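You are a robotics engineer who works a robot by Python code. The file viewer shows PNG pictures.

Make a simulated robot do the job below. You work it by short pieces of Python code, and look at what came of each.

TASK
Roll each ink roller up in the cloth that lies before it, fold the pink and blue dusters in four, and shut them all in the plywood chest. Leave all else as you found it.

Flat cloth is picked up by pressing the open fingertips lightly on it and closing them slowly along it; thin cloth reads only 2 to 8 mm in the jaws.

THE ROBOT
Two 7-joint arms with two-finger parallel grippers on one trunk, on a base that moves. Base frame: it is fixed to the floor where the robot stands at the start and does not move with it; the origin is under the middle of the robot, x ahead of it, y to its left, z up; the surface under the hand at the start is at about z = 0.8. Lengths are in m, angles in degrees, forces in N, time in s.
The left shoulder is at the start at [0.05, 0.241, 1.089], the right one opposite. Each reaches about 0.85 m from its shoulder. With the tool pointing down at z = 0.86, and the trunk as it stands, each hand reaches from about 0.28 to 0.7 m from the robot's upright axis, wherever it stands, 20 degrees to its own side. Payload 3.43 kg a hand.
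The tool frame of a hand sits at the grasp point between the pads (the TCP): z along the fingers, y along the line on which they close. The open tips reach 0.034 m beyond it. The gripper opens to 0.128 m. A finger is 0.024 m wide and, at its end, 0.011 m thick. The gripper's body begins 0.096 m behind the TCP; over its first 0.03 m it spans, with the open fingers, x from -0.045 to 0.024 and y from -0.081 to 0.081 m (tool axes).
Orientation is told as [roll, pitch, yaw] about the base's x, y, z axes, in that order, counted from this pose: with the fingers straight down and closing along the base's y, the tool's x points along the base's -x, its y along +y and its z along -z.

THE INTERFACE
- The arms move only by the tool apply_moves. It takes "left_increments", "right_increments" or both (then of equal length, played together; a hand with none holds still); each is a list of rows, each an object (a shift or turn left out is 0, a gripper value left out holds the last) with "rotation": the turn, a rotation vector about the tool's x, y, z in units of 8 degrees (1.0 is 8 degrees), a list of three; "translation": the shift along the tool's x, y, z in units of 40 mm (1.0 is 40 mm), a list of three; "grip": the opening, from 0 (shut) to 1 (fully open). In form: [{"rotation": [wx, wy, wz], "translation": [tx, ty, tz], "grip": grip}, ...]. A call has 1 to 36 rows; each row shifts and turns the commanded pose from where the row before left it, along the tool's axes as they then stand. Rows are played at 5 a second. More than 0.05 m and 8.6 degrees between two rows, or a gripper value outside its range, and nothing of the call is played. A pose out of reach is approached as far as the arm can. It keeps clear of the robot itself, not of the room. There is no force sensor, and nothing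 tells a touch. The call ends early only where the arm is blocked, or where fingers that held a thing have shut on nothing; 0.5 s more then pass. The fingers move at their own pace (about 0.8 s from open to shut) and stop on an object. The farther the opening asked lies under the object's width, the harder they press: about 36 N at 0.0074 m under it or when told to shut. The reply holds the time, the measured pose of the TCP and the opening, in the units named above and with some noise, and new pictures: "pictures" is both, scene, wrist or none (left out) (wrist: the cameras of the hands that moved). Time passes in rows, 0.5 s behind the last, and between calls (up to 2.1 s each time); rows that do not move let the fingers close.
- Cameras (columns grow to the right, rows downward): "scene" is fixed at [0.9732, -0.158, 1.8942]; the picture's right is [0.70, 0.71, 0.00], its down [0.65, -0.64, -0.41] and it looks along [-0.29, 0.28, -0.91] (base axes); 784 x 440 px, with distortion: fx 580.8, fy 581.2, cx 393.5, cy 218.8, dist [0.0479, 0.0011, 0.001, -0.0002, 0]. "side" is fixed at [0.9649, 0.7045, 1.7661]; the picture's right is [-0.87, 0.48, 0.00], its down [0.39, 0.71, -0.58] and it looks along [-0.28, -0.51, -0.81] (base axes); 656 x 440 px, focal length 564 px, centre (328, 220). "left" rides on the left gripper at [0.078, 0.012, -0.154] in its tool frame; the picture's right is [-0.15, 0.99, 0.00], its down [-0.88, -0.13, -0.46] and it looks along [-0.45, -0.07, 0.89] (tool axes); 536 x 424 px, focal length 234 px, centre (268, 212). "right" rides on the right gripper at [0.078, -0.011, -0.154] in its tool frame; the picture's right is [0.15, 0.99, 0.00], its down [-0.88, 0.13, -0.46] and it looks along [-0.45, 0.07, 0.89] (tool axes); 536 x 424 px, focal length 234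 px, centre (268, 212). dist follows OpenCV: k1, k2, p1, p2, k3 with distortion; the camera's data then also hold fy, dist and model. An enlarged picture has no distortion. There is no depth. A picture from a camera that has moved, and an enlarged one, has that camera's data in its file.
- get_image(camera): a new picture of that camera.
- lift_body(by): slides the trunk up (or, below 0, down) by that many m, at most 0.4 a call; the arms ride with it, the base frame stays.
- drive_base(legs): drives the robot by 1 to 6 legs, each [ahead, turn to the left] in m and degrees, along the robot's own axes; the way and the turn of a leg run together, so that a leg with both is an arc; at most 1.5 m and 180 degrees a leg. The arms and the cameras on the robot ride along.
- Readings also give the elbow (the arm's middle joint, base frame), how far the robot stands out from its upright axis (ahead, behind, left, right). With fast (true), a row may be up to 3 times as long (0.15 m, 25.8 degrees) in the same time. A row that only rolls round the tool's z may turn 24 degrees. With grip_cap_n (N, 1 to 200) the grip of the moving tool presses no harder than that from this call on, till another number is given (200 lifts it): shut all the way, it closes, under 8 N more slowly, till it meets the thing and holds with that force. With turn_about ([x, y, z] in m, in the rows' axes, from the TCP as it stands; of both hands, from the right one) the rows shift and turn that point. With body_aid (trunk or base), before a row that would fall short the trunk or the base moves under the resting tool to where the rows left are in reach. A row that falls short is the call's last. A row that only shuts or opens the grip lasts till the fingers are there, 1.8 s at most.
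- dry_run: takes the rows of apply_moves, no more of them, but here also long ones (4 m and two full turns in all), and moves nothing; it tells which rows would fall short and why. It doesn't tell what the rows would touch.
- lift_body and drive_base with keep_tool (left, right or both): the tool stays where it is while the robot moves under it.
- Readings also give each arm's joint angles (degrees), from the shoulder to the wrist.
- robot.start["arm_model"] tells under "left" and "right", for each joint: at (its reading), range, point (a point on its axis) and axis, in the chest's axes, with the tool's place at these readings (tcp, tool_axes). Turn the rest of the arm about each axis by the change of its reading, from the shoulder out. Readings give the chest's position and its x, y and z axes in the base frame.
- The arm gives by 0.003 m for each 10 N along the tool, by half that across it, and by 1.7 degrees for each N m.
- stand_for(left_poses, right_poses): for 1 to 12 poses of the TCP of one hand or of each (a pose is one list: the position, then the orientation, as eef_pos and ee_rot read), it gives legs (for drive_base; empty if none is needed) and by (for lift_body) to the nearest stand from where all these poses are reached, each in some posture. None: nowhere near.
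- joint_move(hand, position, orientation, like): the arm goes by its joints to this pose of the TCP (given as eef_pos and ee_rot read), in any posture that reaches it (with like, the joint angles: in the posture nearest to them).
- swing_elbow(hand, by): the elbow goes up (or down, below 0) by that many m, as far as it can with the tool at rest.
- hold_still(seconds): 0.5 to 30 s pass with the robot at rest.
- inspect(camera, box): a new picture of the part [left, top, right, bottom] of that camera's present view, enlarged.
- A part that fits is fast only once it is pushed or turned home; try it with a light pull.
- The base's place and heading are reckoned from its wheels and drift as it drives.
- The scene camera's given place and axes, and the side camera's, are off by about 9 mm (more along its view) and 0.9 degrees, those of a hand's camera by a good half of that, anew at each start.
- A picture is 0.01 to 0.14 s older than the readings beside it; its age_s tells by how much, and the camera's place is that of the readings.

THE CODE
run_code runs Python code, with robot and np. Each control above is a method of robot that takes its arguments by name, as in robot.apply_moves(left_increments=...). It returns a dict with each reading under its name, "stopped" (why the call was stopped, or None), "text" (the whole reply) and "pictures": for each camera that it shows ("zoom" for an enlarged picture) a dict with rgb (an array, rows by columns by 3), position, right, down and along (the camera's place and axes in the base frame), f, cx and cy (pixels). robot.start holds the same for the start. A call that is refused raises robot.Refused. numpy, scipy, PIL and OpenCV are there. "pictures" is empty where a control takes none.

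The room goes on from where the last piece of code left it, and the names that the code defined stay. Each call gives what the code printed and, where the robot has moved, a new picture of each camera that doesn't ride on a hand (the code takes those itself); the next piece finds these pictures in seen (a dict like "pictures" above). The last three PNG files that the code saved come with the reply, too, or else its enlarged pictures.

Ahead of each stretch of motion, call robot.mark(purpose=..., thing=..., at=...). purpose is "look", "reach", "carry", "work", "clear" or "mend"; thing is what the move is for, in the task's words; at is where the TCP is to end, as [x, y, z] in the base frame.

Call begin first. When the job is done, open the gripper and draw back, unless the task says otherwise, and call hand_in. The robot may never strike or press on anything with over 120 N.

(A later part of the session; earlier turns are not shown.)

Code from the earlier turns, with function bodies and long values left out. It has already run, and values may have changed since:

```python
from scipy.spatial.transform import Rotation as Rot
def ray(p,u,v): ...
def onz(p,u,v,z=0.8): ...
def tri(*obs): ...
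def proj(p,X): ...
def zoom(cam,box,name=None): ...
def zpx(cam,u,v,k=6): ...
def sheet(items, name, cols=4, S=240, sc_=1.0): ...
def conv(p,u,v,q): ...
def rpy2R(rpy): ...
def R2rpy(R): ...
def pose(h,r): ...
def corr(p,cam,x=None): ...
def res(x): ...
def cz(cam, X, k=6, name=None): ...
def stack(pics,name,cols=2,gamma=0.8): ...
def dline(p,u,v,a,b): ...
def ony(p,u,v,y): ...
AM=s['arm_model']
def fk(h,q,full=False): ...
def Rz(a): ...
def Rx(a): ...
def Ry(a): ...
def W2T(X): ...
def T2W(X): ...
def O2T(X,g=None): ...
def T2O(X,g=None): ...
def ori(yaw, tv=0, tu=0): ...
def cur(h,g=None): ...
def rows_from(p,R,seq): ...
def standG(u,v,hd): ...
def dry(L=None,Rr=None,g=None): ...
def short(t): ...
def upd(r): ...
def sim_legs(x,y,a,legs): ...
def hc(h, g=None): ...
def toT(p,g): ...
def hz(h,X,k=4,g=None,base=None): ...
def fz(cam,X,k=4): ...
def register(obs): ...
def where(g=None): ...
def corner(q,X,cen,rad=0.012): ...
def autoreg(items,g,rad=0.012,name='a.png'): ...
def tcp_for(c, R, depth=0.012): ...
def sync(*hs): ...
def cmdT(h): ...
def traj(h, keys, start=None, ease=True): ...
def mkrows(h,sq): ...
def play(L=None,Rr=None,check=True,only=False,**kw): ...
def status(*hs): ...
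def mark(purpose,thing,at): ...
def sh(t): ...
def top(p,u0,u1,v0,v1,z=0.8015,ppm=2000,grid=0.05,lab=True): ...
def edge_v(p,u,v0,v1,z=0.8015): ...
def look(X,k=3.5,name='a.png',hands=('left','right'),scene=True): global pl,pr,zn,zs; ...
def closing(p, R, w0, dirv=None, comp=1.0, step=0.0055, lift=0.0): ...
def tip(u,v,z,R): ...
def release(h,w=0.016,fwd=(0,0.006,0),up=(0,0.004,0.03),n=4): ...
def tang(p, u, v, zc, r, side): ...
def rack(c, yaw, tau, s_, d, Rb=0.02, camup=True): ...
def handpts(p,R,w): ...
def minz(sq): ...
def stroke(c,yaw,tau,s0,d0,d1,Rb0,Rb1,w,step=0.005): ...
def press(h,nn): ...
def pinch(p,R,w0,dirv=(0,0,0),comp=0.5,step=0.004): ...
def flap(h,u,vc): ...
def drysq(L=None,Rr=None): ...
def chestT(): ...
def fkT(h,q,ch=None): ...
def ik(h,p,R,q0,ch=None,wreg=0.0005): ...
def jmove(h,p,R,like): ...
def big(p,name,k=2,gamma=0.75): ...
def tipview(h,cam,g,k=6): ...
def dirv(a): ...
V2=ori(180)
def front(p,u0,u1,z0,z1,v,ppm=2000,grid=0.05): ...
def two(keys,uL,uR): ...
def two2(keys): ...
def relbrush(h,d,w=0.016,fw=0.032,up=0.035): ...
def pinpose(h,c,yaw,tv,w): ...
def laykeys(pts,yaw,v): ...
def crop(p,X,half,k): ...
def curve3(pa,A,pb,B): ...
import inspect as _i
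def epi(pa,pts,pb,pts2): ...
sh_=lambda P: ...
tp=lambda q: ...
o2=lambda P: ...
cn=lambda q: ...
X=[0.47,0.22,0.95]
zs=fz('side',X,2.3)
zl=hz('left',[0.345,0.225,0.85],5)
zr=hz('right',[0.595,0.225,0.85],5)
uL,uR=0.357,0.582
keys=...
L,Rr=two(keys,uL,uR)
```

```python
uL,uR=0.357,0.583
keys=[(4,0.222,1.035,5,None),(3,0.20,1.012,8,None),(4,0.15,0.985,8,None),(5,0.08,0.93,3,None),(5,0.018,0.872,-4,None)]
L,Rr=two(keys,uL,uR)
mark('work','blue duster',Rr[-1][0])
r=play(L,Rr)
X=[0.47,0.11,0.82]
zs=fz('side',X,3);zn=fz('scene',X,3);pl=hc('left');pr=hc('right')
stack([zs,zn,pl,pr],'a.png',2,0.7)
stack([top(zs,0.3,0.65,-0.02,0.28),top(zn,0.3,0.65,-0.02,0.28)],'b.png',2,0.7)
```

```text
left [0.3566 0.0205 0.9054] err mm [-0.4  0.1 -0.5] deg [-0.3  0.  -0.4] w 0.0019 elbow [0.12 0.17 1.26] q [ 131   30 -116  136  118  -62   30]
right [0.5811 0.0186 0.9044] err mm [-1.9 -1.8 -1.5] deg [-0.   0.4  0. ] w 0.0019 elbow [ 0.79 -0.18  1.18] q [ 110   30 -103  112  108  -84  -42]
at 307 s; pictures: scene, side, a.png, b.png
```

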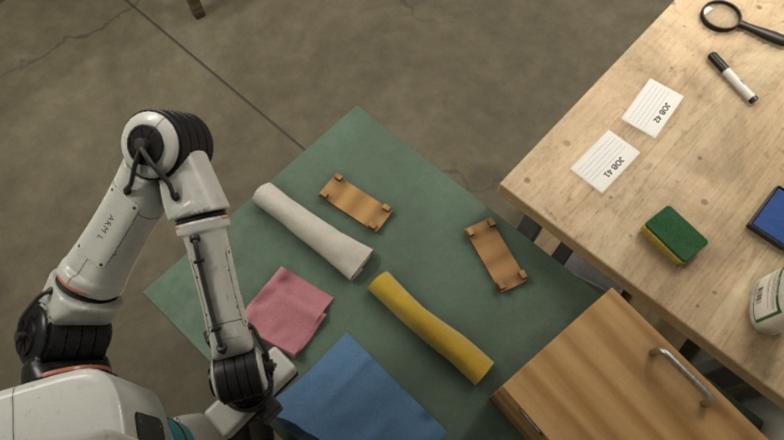

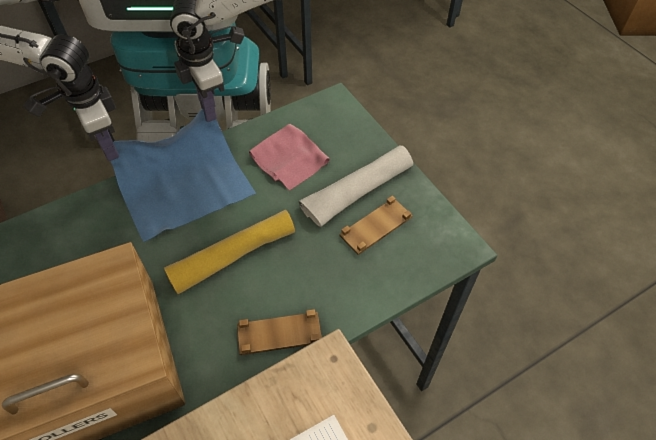

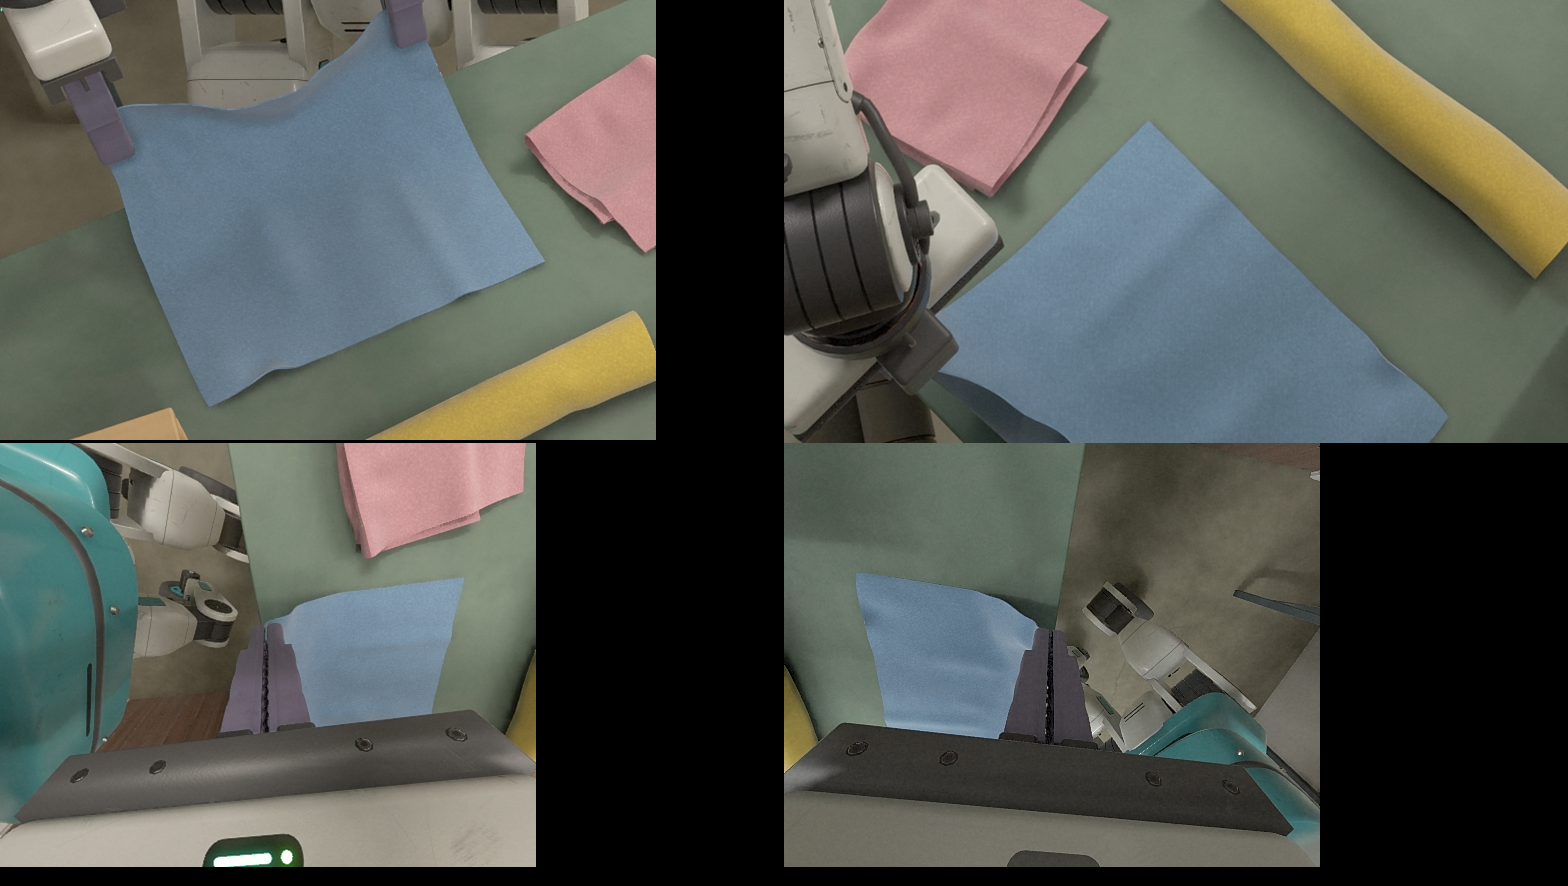

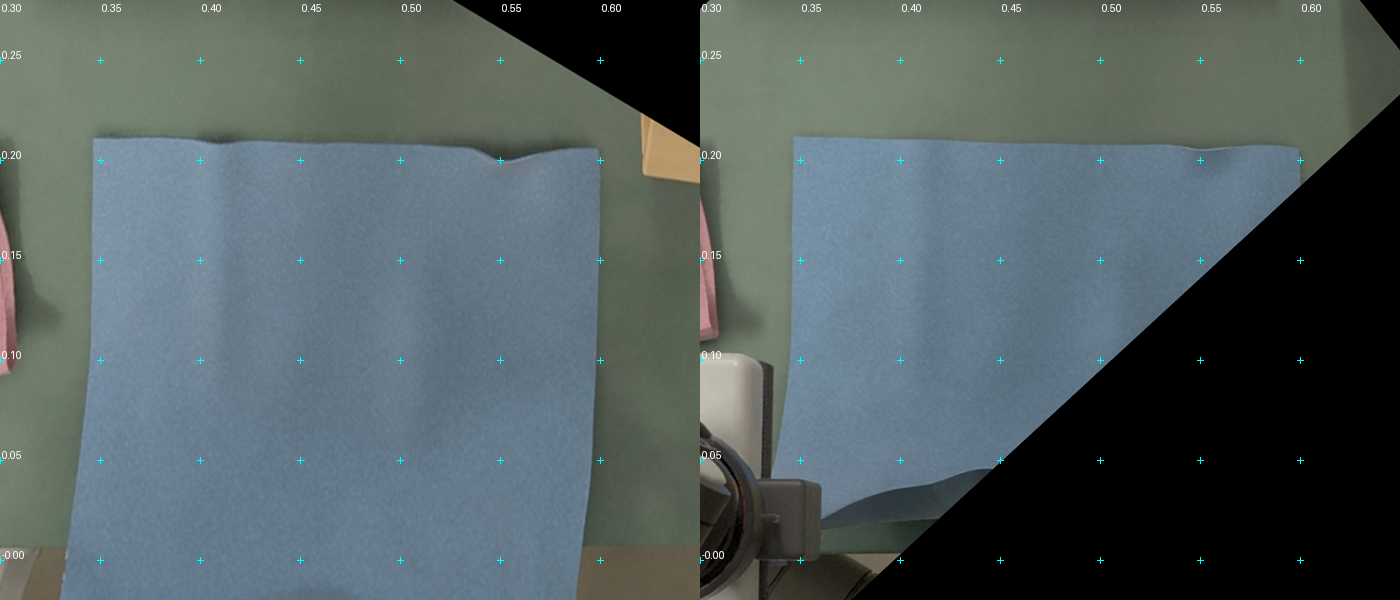

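```python
keys=[(4,[(0.357,0.066),(0.586,0.063)],0.886,-10,None),(4,[(0.3575,0.128),(0.588,0.124)],0.862,-14,None),(5,[(0.358,0.178),(0.589,0.1735)],0.815,-14,None)]
L,Rr=two2(keys)
mark('work','blue duster',Rr[-1][0])
r=play(L,Rr)
zs=fz('side',X,3);zn=fz('scene',X,3);pl=hz('left',[0.36,0.16,0.81],2);pr=hz('right',[0.59,0.16,0.81],2)
stack([zs,zn,pl,pr],'a.png',2,0.7)
```

```text
left [0.3582 0.1862 0.8472] err mm [ 0.2 -0.1 -0.8] deg [ 0.4 -0.1 -0.3] w 0.0019 elbow [0.08 0.21 1.18] q [ 114   41 -124  105  118  -71   -8]
right [0.5867 0.1802 0.8472] err mm [-2.3 -1.5 -0.8] deg [ 0.2  0.3 -0.1] w 0.0019 elbow [ 0.67 -0.05  1.12] q [  96   -3 -107   49  111  -94  -71]
at 310 s; pictures: scene, side, a.png
```

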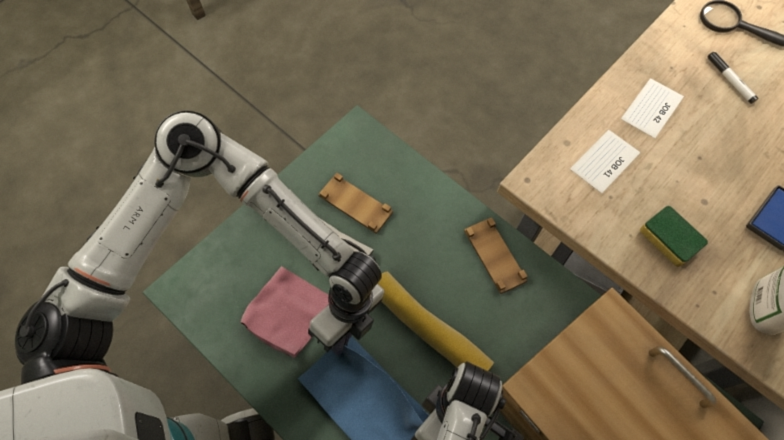

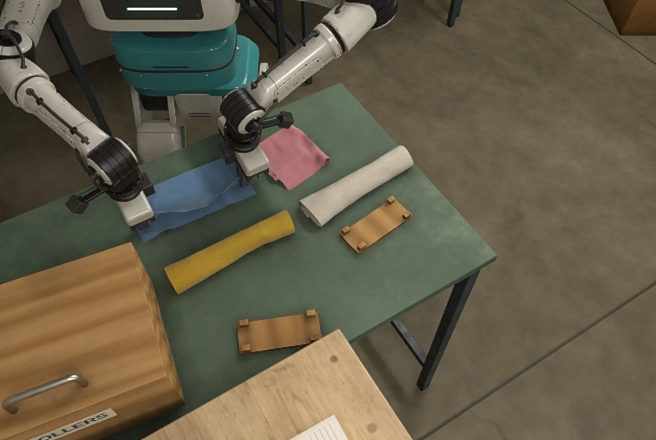

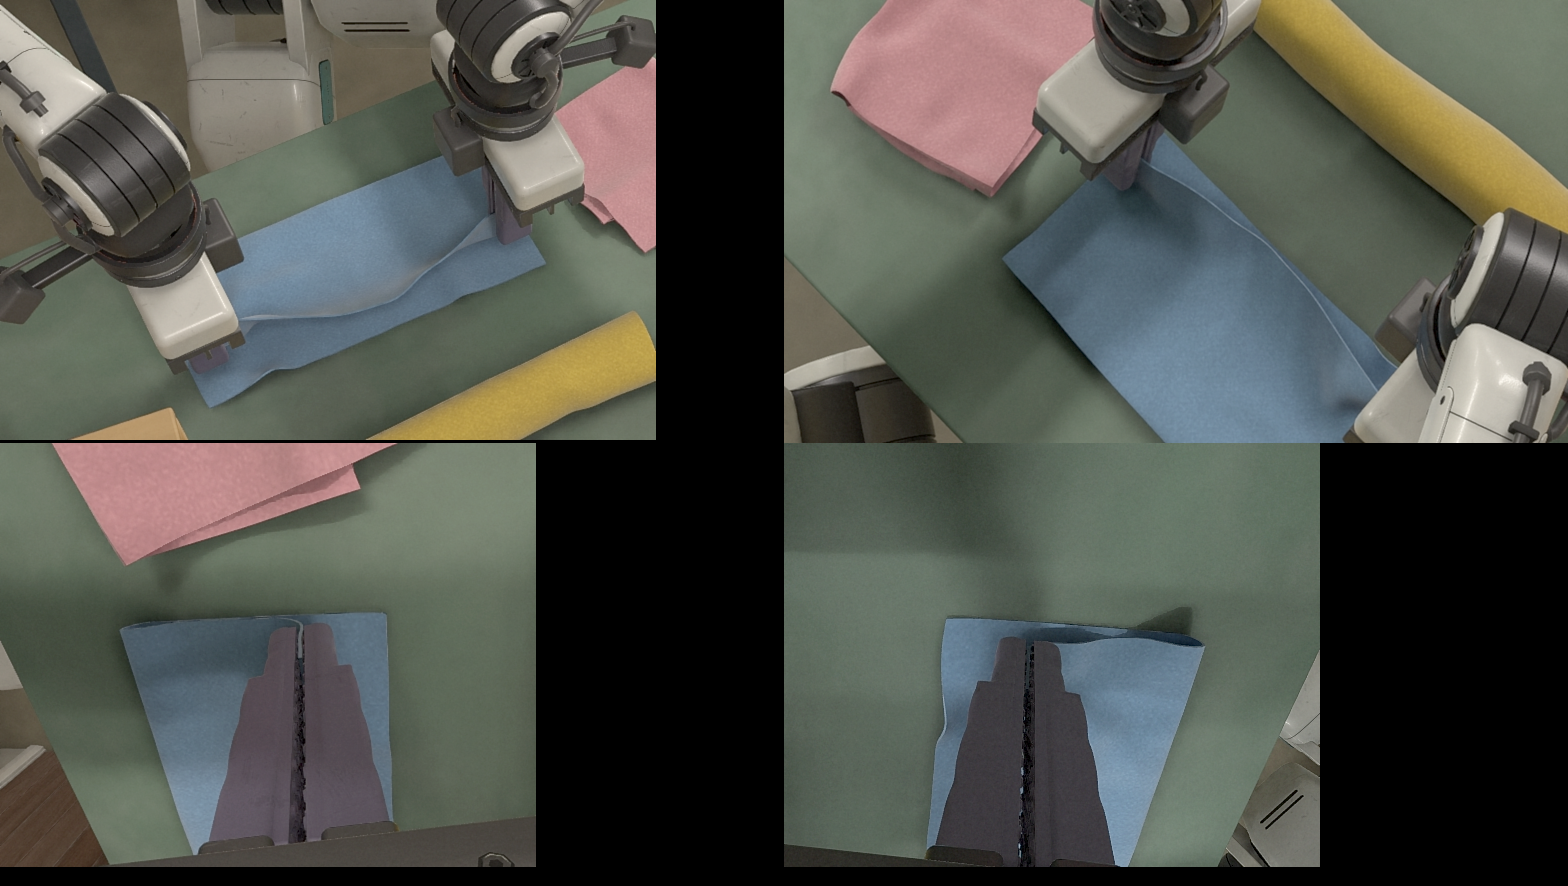

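```python
keys=[(2,[(0.358,0.178),(0.592,0.1745)],0.814,-14,None),(3,[(0.358,0.186),(0.592,0.1825)],0.816,-12,0.018),(4,[(0.358,0.206),(0.591,0.200)],0.832,-4,0.018),(4,[(0.362,0.205),(0.589,0.192)],0.885,0,0.02)]
L,Rr=two2(keys)
Rm=ori(-30)
L+=traj('left',[(5,tip(0.385,0.18,0.915,Rm),Rm,0.03)],start=L[-1])
Rr+=traj('right',[(5,tip(0.66,0.11,0.95,V2),V2,0.02)],start=Rr[-1])
mark('clear','blue duster',Rr[-1][0])
r=play(L,Rr)
zs=fz('side',X,3);zn=fz('scene',X,3);pl=hz('left',[0.42,0.15,0.81],1.5);pr=hz('right',[0.56,0.15,0.81],1.5)
stack([zs,zn,pl,pr],'a.png',2,0.7)
stack([top(zs,0.3,0.65,-0.02,0.28,z=0.805),top(zn,0.3,0.65,-0.02,0.28,z=0.805)],'b.png',2,0.7)
```

```text
left [0.3847 0.1796 0.9488] err mm [-0.3 -0.4 -0.2] deg [ 0.   0.  -0.3] w 0.0283 elbow [0.09 0.18 1.23] q [ 126   37 -116  110  116  -79  -26]
right [0.6591 0.1083 0.9825] err mm [-0.9 -1.7 -1.5] deg [0.2 0.4 0.1] w 0.0209 elbow [ 0.78 -0.17  1.2 ] q [ 114   26 -101   86  112  -91  -63]
at 314 s; pictures: scene, side, a.png, b.png
```

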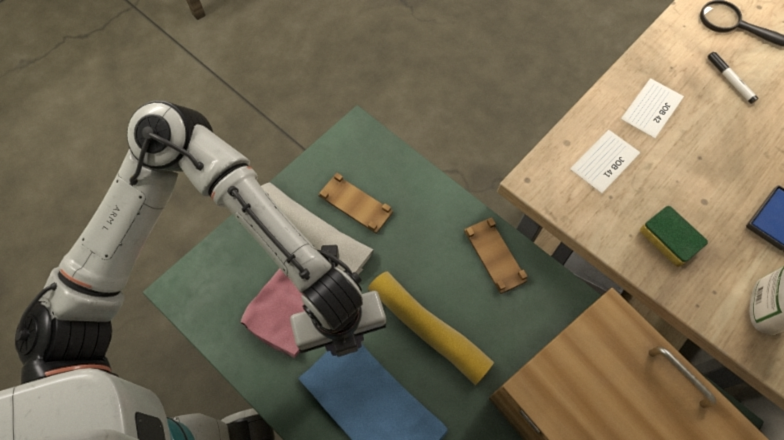

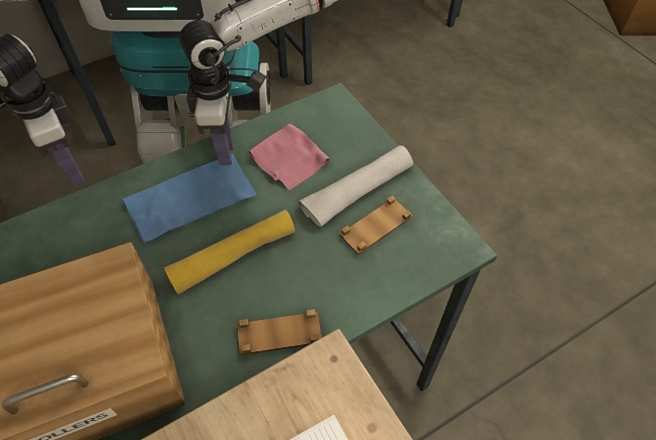

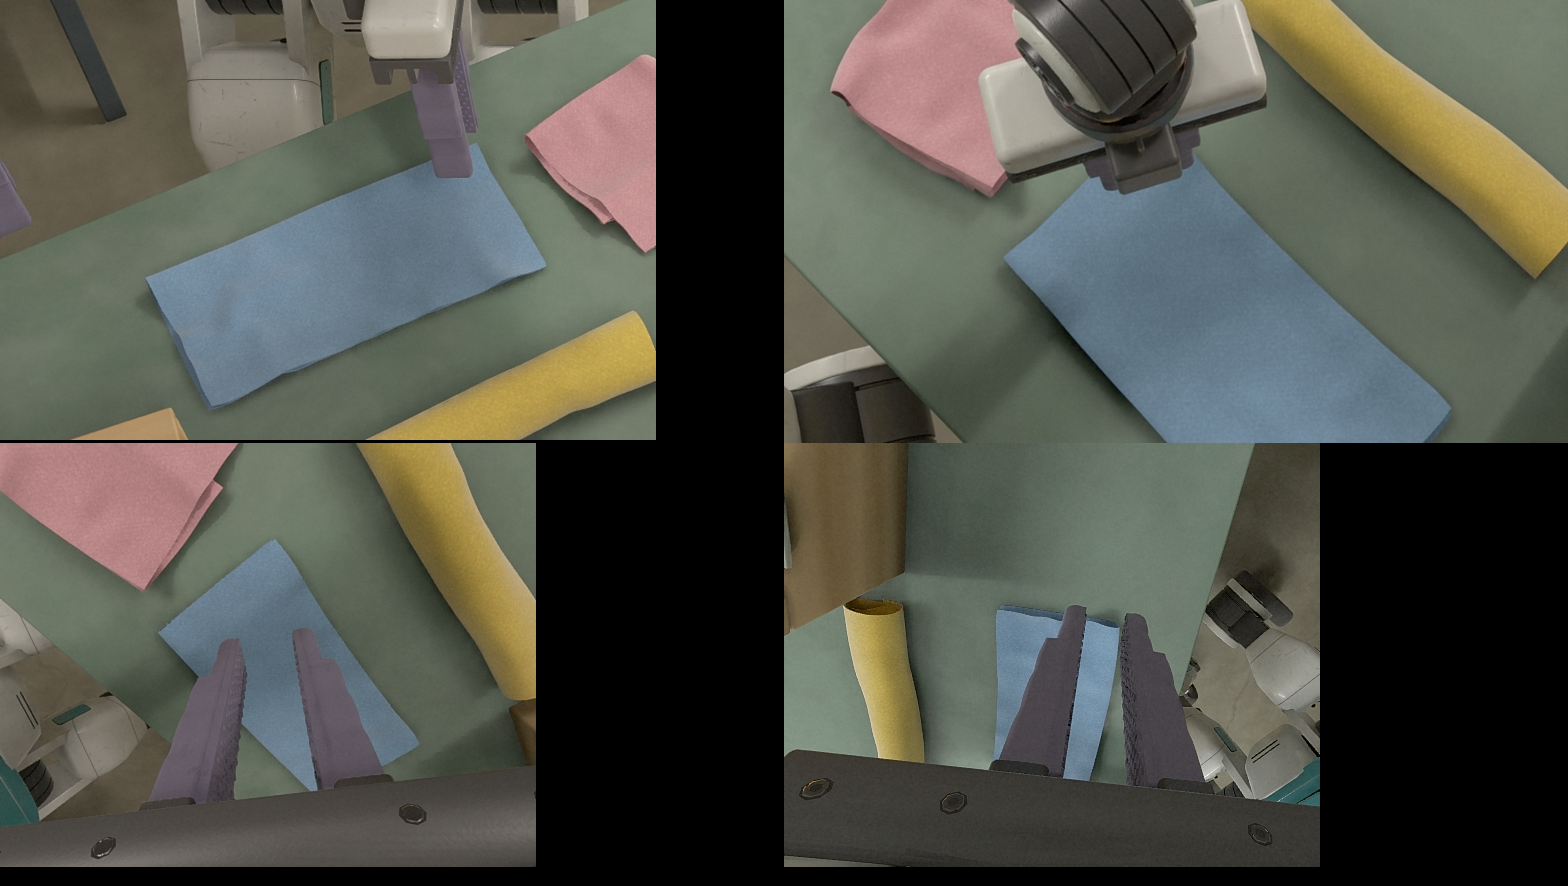

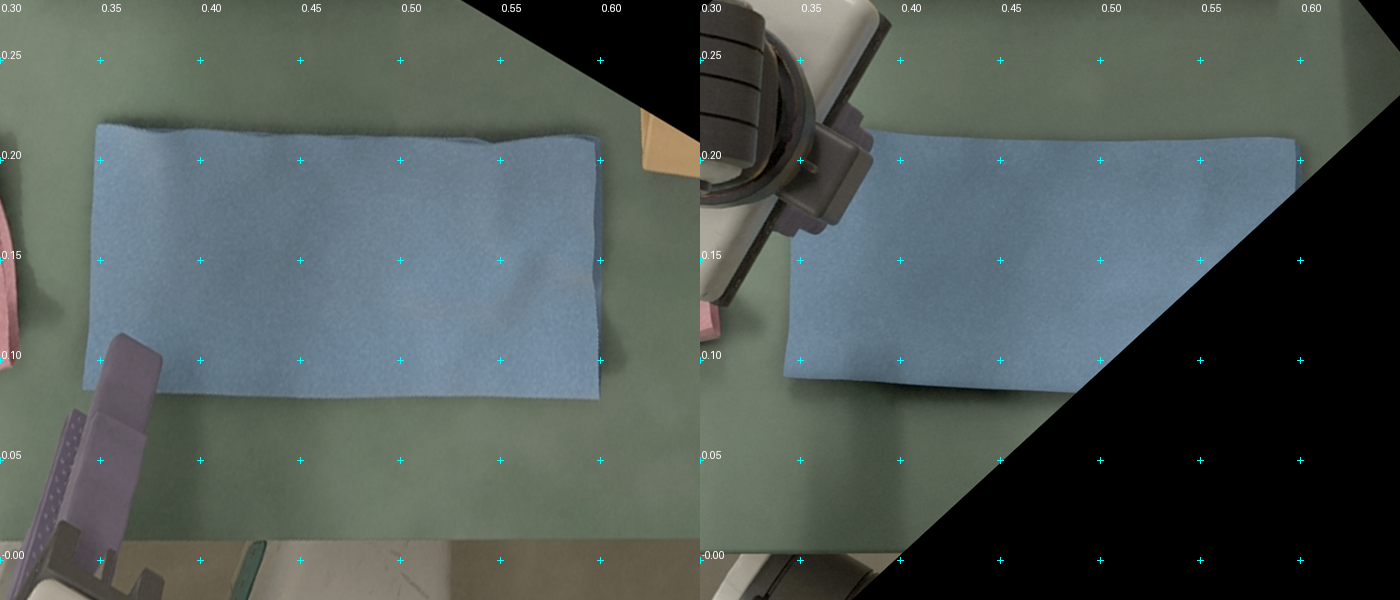

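```python
Hc=[0.812,0.48,0.96]
hs=fz('side',Hc,5);hn=fz('scene',Hc,6);h1=hz('right',[0.68,0.29,0.93],4);h2=hz('right',[0.88,0.26,0.93],3)
stack([hs,hn,h1,h2],'a.png',2,0.8)
```

```text
at 314 s; pictures: a.png
```

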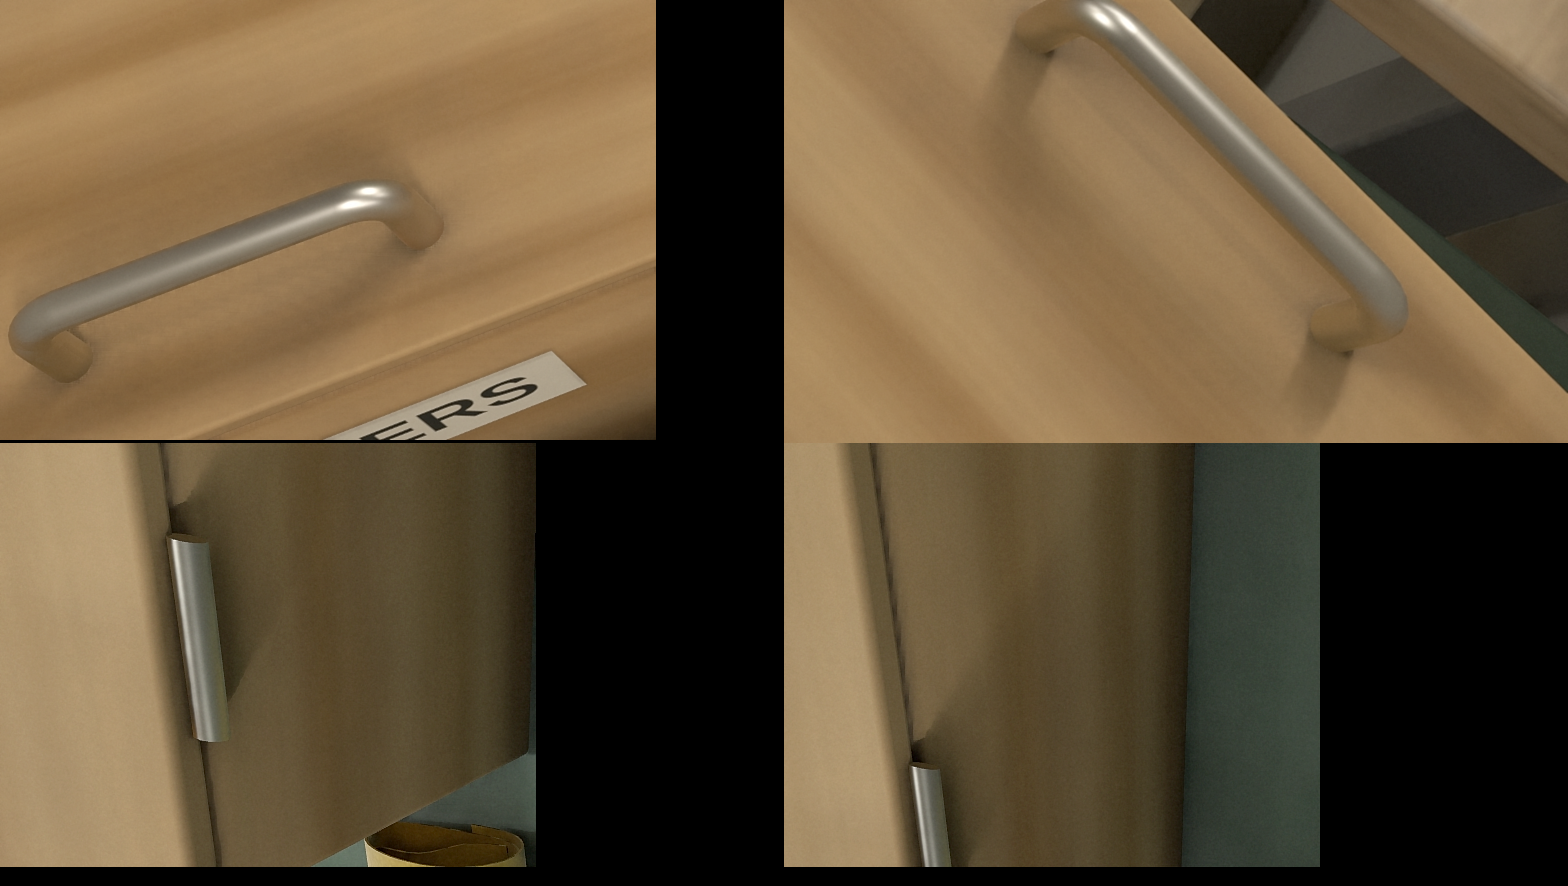

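```python
print('feet',tri((hs,421,228),(hn,1035-784,36)),tri((hs,69,360),(hn,1330-784,328)))
bar=curve3(hs,[(320,216),(260,237),(200,258),(140,279),(85,298)],hn,[(1120-784,38),(1250-784,163),(1380-784,287)]);print(bar)
g1=fz('scene',[0.68,0.29,0.93],6);g2=fz('scene',[0.65,0.55,0.93],4);g3=fz('side',[0.65,0.54,0.9],4);g4=fz('side',[0.63,0.31,0.92],5)
stack([g1,g2,g3,g4],'a.png',2,0.8)
```

```text
feet (array([0.7629, 0.5043, 0.9424]), [0.00013244625968964008, 0.00013244625969004755]) (array([0.8608, 0.4911, 0.9438]), [0.0006723328232622566, 0.0006723328232623374])
[[0.7801 0.503  0.9753 0.    ]
 [0.7963 0.5007 0.976  0.    ]
 [0.8123 0.4985 0.9768 0.    ]
 [0.828  0.4963 0.9776 0.0001]
 [0.8424 0.4943 0.9785 0.0001]]
at 314 s; pictures: a.png
```

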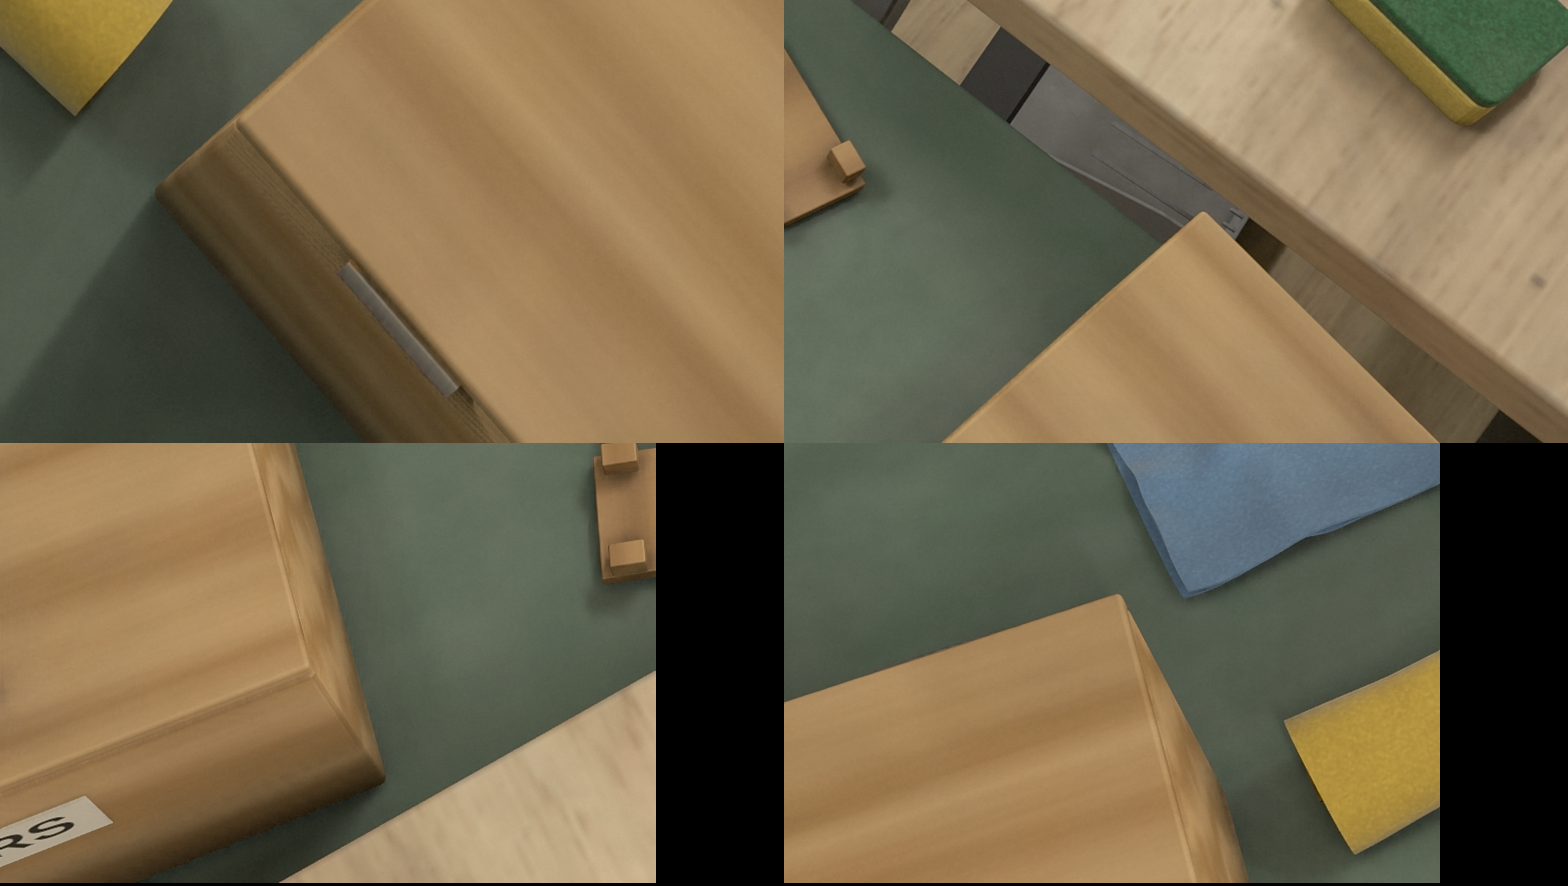

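```python
print('hinge',tri((g1,346,268),(h1,211,739-443)),tri((g1,453,390),(h1,190,539-443)))
print('NL',tri((g1,238,123),(g4,1120-784,596-443)),'FL',tri((g2,1203-784,212),(g3,309,669-443)))
print('foot NL',onz(g1,156,190,0.80),'foot FL',onz(g3,385,779-443,0.80))
print(np.array(AM['left']['point']).round(3) if 'point' in AM['left'] else AM['left'].keys())
```

```text
hinge (array([0.6626, 0.2916, 0.9341]), [0.0002131308042544065, 0.00021313080425436272]) (array([0.7021, 0.2871, 0.9316]), [0.0005902323645564573, 0.0005902323645562595])
NL (array([0.6185, 0.2998, 0.9405]), [6.0605854800460016e-05, 6.0605854800452027e-05]) FL (array([0.6544, 0.5558, 0.9406]), [0.00017791970272073757, 0.00017791970272054271])
foot NL [0.6186 0.3014 0.8   ] foot FL [0.6543 0.5539 0.8   ]
[[0.05  0.177 0.   ]
 [0.05  0.241 0.   ]
 [0.095 0.31  0.044]
 [0.214 0.456 0.152]
 [0.278 0.386 0.177]
 [0.385 0.215 0.206]
 [0.385 0.215 0.151]]
at 314 s; pictures: none, as the robot has not moved
```

```python
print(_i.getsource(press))
Rb=ori(-91.2);pb=np.array([0.4718,0.149,0.8338])
L=traj('left',[(9,[0.465,0.151,0.885],ori(-86),0.047),(4,pb+[0,0,0.01],Rb,0.047),(3,pb,Rb,0.047)])
Rr=traj('right',[(9,tip(0.74,0.03,0.97,V2),V2,0.02)])
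mark('reach','blue duster',pb)
r=play(L,Rr)
print(press('left',3))
pl=hz('left',[0.472,0.149,0.805],2.5);zs=fz('side',[0.472,0.149,0.82],4)
stack([pl,zs],'a.png',2,0.7)
```

```text
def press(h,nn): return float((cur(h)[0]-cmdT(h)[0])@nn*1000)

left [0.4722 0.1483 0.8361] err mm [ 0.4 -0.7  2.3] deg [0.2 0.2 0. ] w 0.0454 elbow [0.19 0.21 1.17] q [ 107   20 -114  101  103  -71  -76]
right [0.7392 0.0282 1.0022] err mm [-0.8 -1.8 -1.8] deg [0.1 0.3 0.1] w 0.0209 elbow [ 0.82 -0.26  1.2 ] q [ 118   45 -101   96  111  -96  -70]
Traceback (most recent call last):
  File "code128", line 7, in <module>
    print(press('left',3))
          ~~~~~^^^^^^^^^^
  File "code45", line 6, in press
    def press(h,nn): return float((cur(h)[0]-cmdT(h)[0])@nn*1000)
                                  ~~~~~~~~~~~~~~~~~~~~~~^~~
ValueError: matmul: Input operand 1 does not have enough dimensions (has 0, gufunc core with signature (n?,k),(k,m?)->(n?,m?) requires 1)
at 317 s; pictures: scene, side
```

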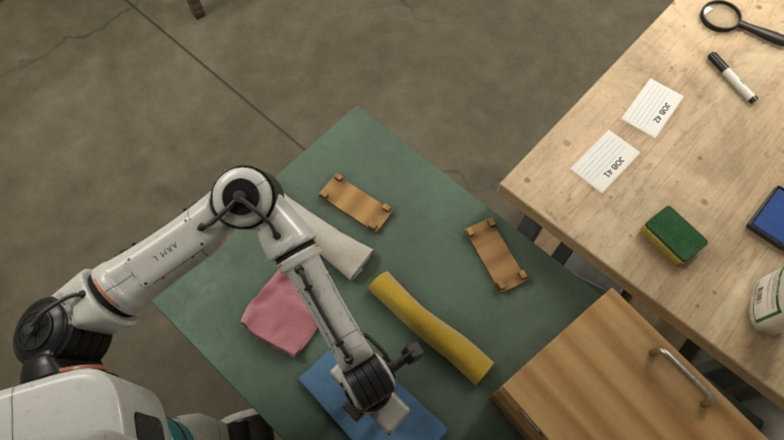

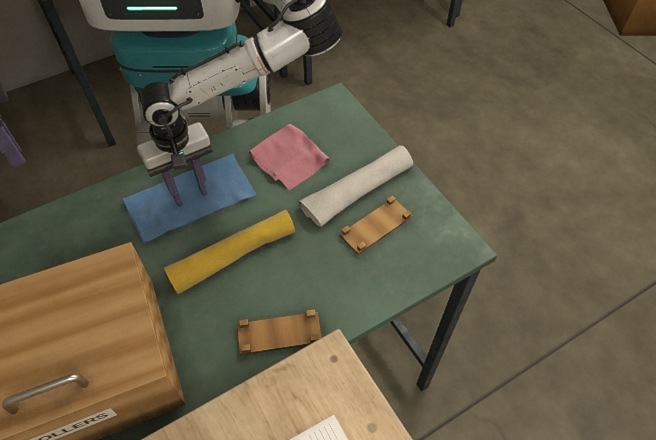

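```python
mark('work','blue duster',pb)
r=play(pinch(pb,Rb,0.047),None)
pl=hz('left',[0.472,0.149,0.815],2.5);zs=fz('side',[0.472,0.149,0.82],4);zn=fz('scene',[0.45,0.149,0.82],4)
stack([pl,zs,zn],'a.png',2,0.7)
```

```text
left [0.473  0.1488 0.8362] err mm [ 1.2 -0.2  1.3] deg [ 0.1 -0.  -0.1] w 0.0024 elbow [0.19 0.21 1.17] q [ 107   21 -113  101  103  -71  -76]
at 327 s; pictures: scene, side, a.png
```

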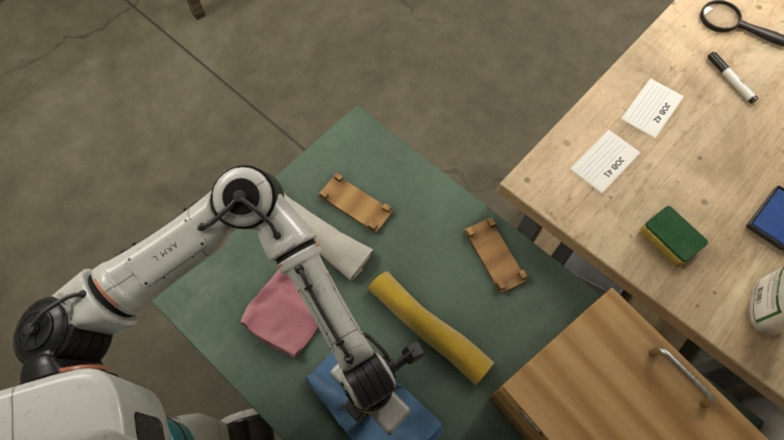

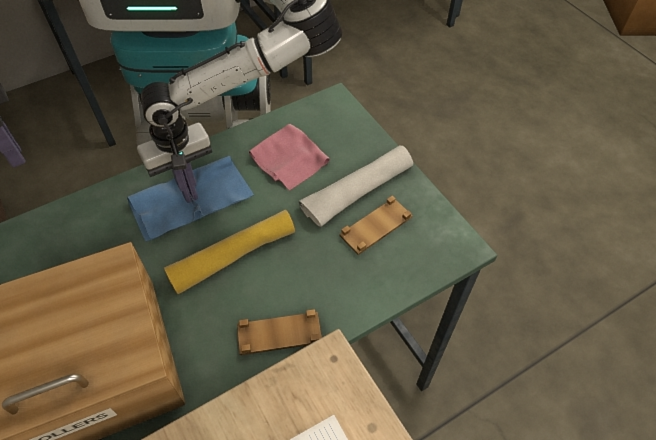

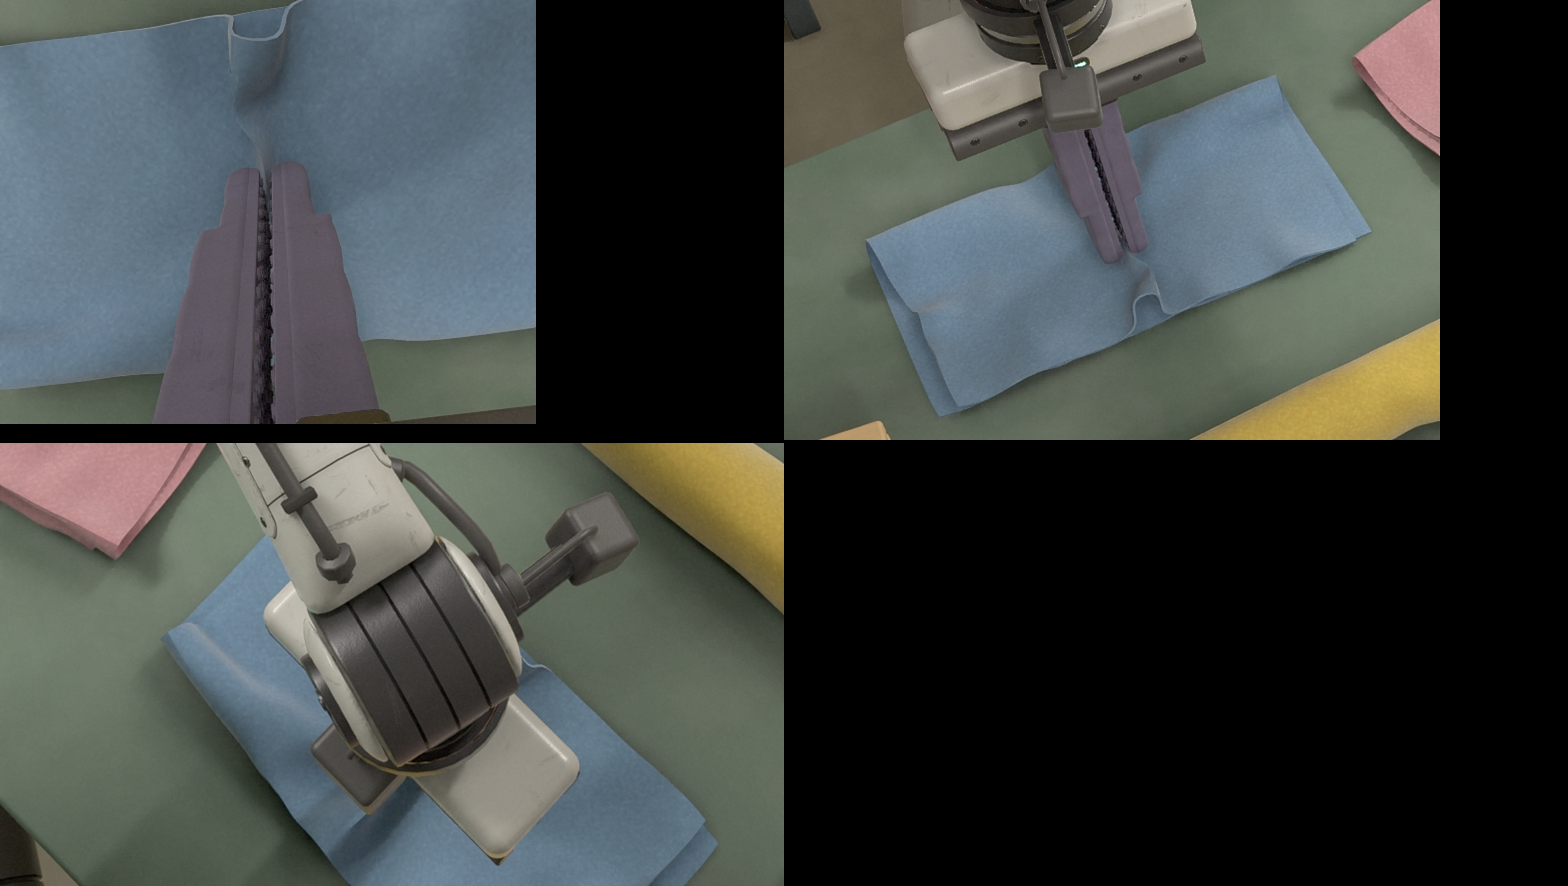

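```python
z1=hz('left',[0.472,0.195,0.81],5);z2=fz('side',[0.472,0.19,0.81],6)
stack([top(zs,0.32,0.62,0.04,0.25,z=0.802),top(zn,0.32,0.62,0.04,0.25,z=0.802),z1,z2],'a.png',2,0.7)
```

```text
at 327 s; pictures: a.png
```

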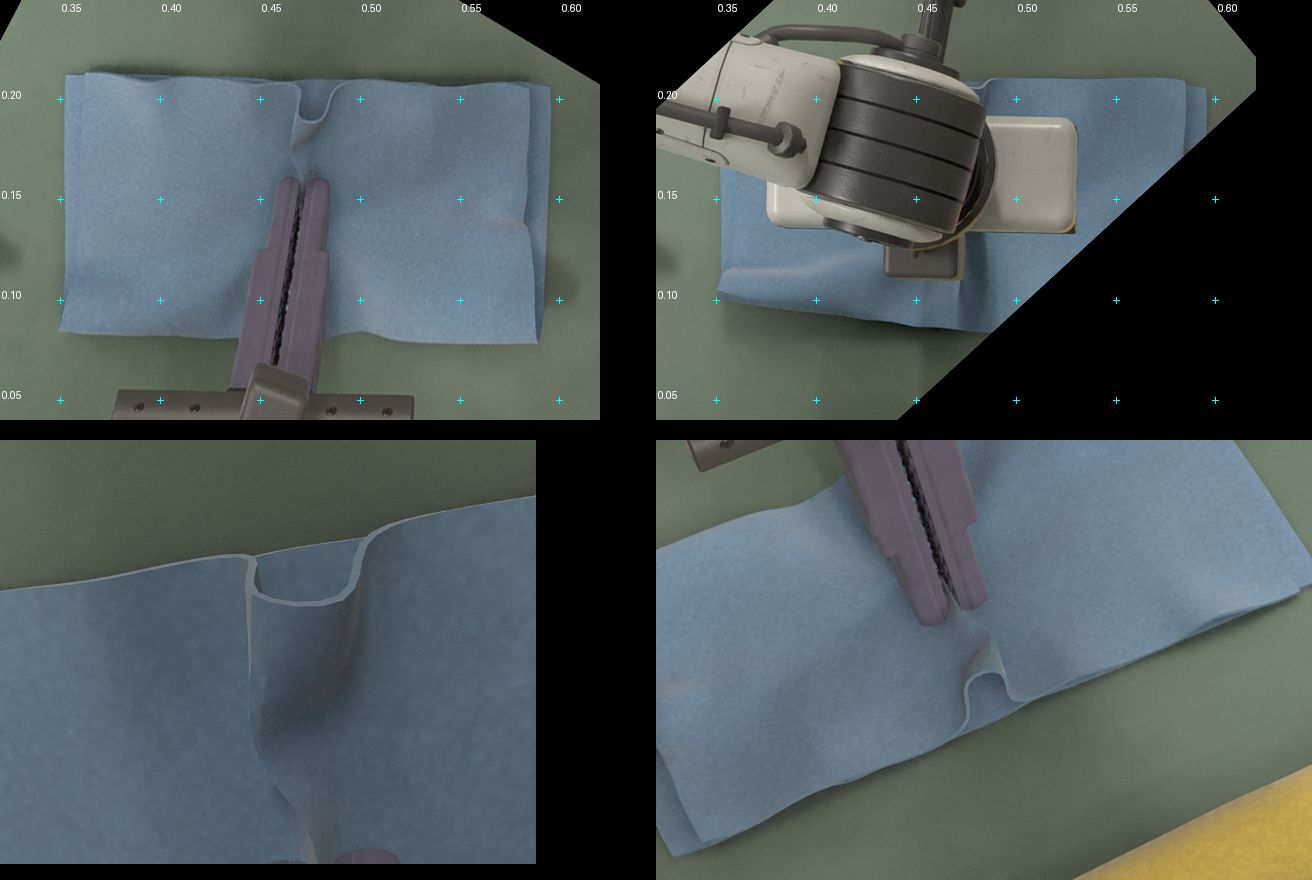

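```python
ws=[0.012,0.017,0.022,0.027,0.032,0.037,0.042,0.046,0.049,0.049]
L=[(pb+[0.0005,0,0.001*max(0,1-i/3)],Rb,w) for i,w in enumerate(ws)]
L+=traj('left',[(3,pb+[-0.002,0,0.02],Rb,0.049),(5,[0.385,0.151,0.872],Rb,0.042)],start=L[-1])
mark('mend','blue duster',L[-1][0])
r=play(L,None)
pl=hz('left',[0.39,0.149,0.805],2.0);zs=fz('side',[0.472,0.149,0.82],4);zn=fz('scene',[0.45,0.149,0.82],4)
stack([top(zs,0.3,0.62,0.04,0.25,z=0.803),top(zn,0.3,0.62,0.04,0.25,z=0.803),pl,top(pl,0.3,0.62,0.04,0.25,z=0.803)],'a.png',2,0.7)
```

```text
left [0.3851 0.1508 0.8725] err mm [ 0.1 -0.2  0.5] deg [-0.2 -0.2 -0.1] w 0.0418 elbow [0.1  0.21 1.19] q [ 114   37 -114  117  104  -74  -77]
at 337 s; pictures: scene, side, a.png
```

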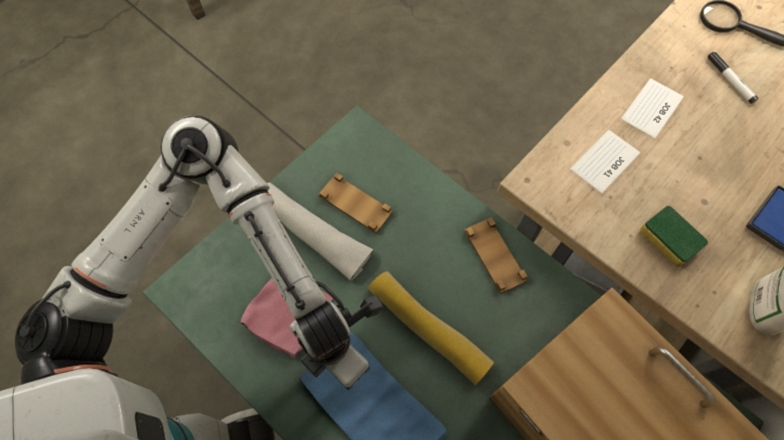

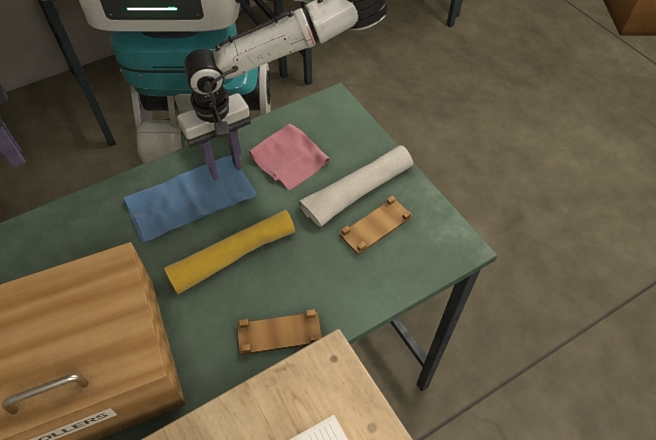

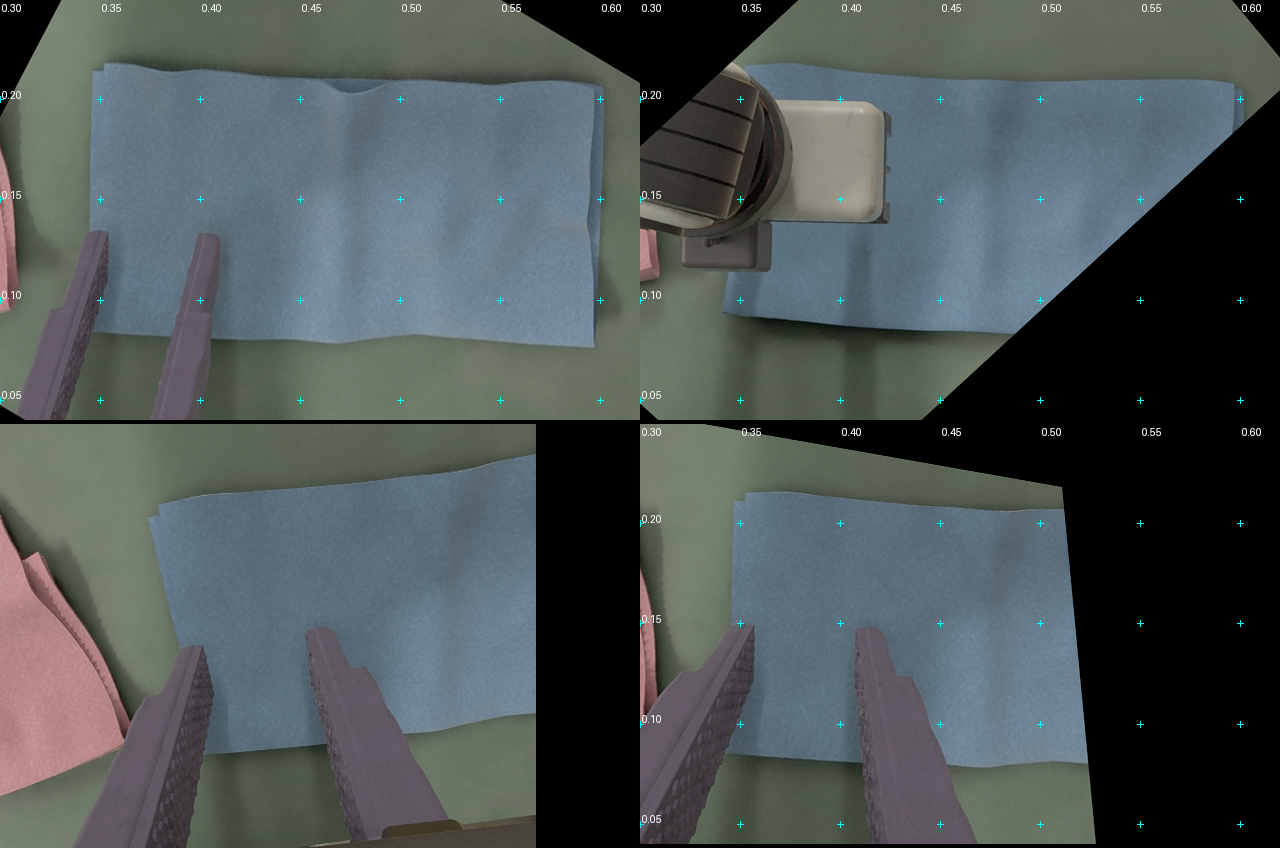

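```python
def edgepose(c,yaw,w,h=0.0022,wt=None,sg=1):
    # c: inner fingertip's centre; inner finger on the tool's sg*y side; h: height of the cloth
    t=min(7,np.degrees(np.arctan(h/(w+0.011))));R=ori(yaw)@Rx(0)
    a=Rot.from_rotvec(np.radians(t)*np.array([1,0,0])).as_matrix()
    R1=R@a
    if sg*(R1@[0,1,0])[2]<0: R1=R@a.T
    return np.array(c)-R1@np.array([0,sg*(w/2+0.0055),0.034]),R1,(w if wt is None else wt)
def edgepinch(c,yaw,w0,h=0.0022,step=0.004,sg=1):
    n=int(round((w0-0.012)/step));ws=list(np.linspace(w0,0.012,n+1)[1:]);cmdw=ws+[0,0,0];lag=[w0]+ws+[0.006,0.004]
    return [edgepose(np.array(c)+[0,0,0.0012*max(0,1-l/0.02)],yaw,l,h,wt=w,sg=sg) for l,w in zip(lag,cmdw)]
c0=np.array([0.3865,0.150,0.7998]);w0=0.042
p0,R0_,_=edgepose(c0,-92,w0);print(p0,R0_[:,1],R0_[:,2])
mark('reach','blue duster',p0)
L=traj('left',[(4,p0+[0,0,0.009],R0_,w0),(3,p0,R0_,w0)])
r=play(L,None)
za=hz('left',[0.36,0.16,0.805],4)
mark('work','blue duster',edgepinch(c0,-92,w0)[-1][0])
r=play(edgepinch(c0,-92,w0),None)
pl=hz('left',[0.375,0.16,0.81],3);zs=fz('side',[0.40,0.16,0.81],6);zn=fz('scene',[0.45,0.149,0.82],4)
stack([za,pl,zs,zn],'a.png',2,0.7)
```

```text
[0.3586 0.151  0.8327] [ 0.9985 -0.0349  0.0415] [ 0.0414 -0.0014 -0.9991]
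left [0.3592 0.151  0.8352] err mm [0.5 0.  2.5] deg [ 0.1  0.3 -0.3] w 0.0418 elbow [0.07 0.21 1.17] q [ 112   43 -118  123   96  -69  -77]
left [0.3736 0.1502 0.8356] err mm [-1.4 -0.2  2. ] deg [ 0.1  0.1 -0.2] w 0.0065 elbow [0.06 0.21 1.16] q [ 111   44 -117  124   94  -65  -76]
at 341 s; pictures: scene, side, a.png
```

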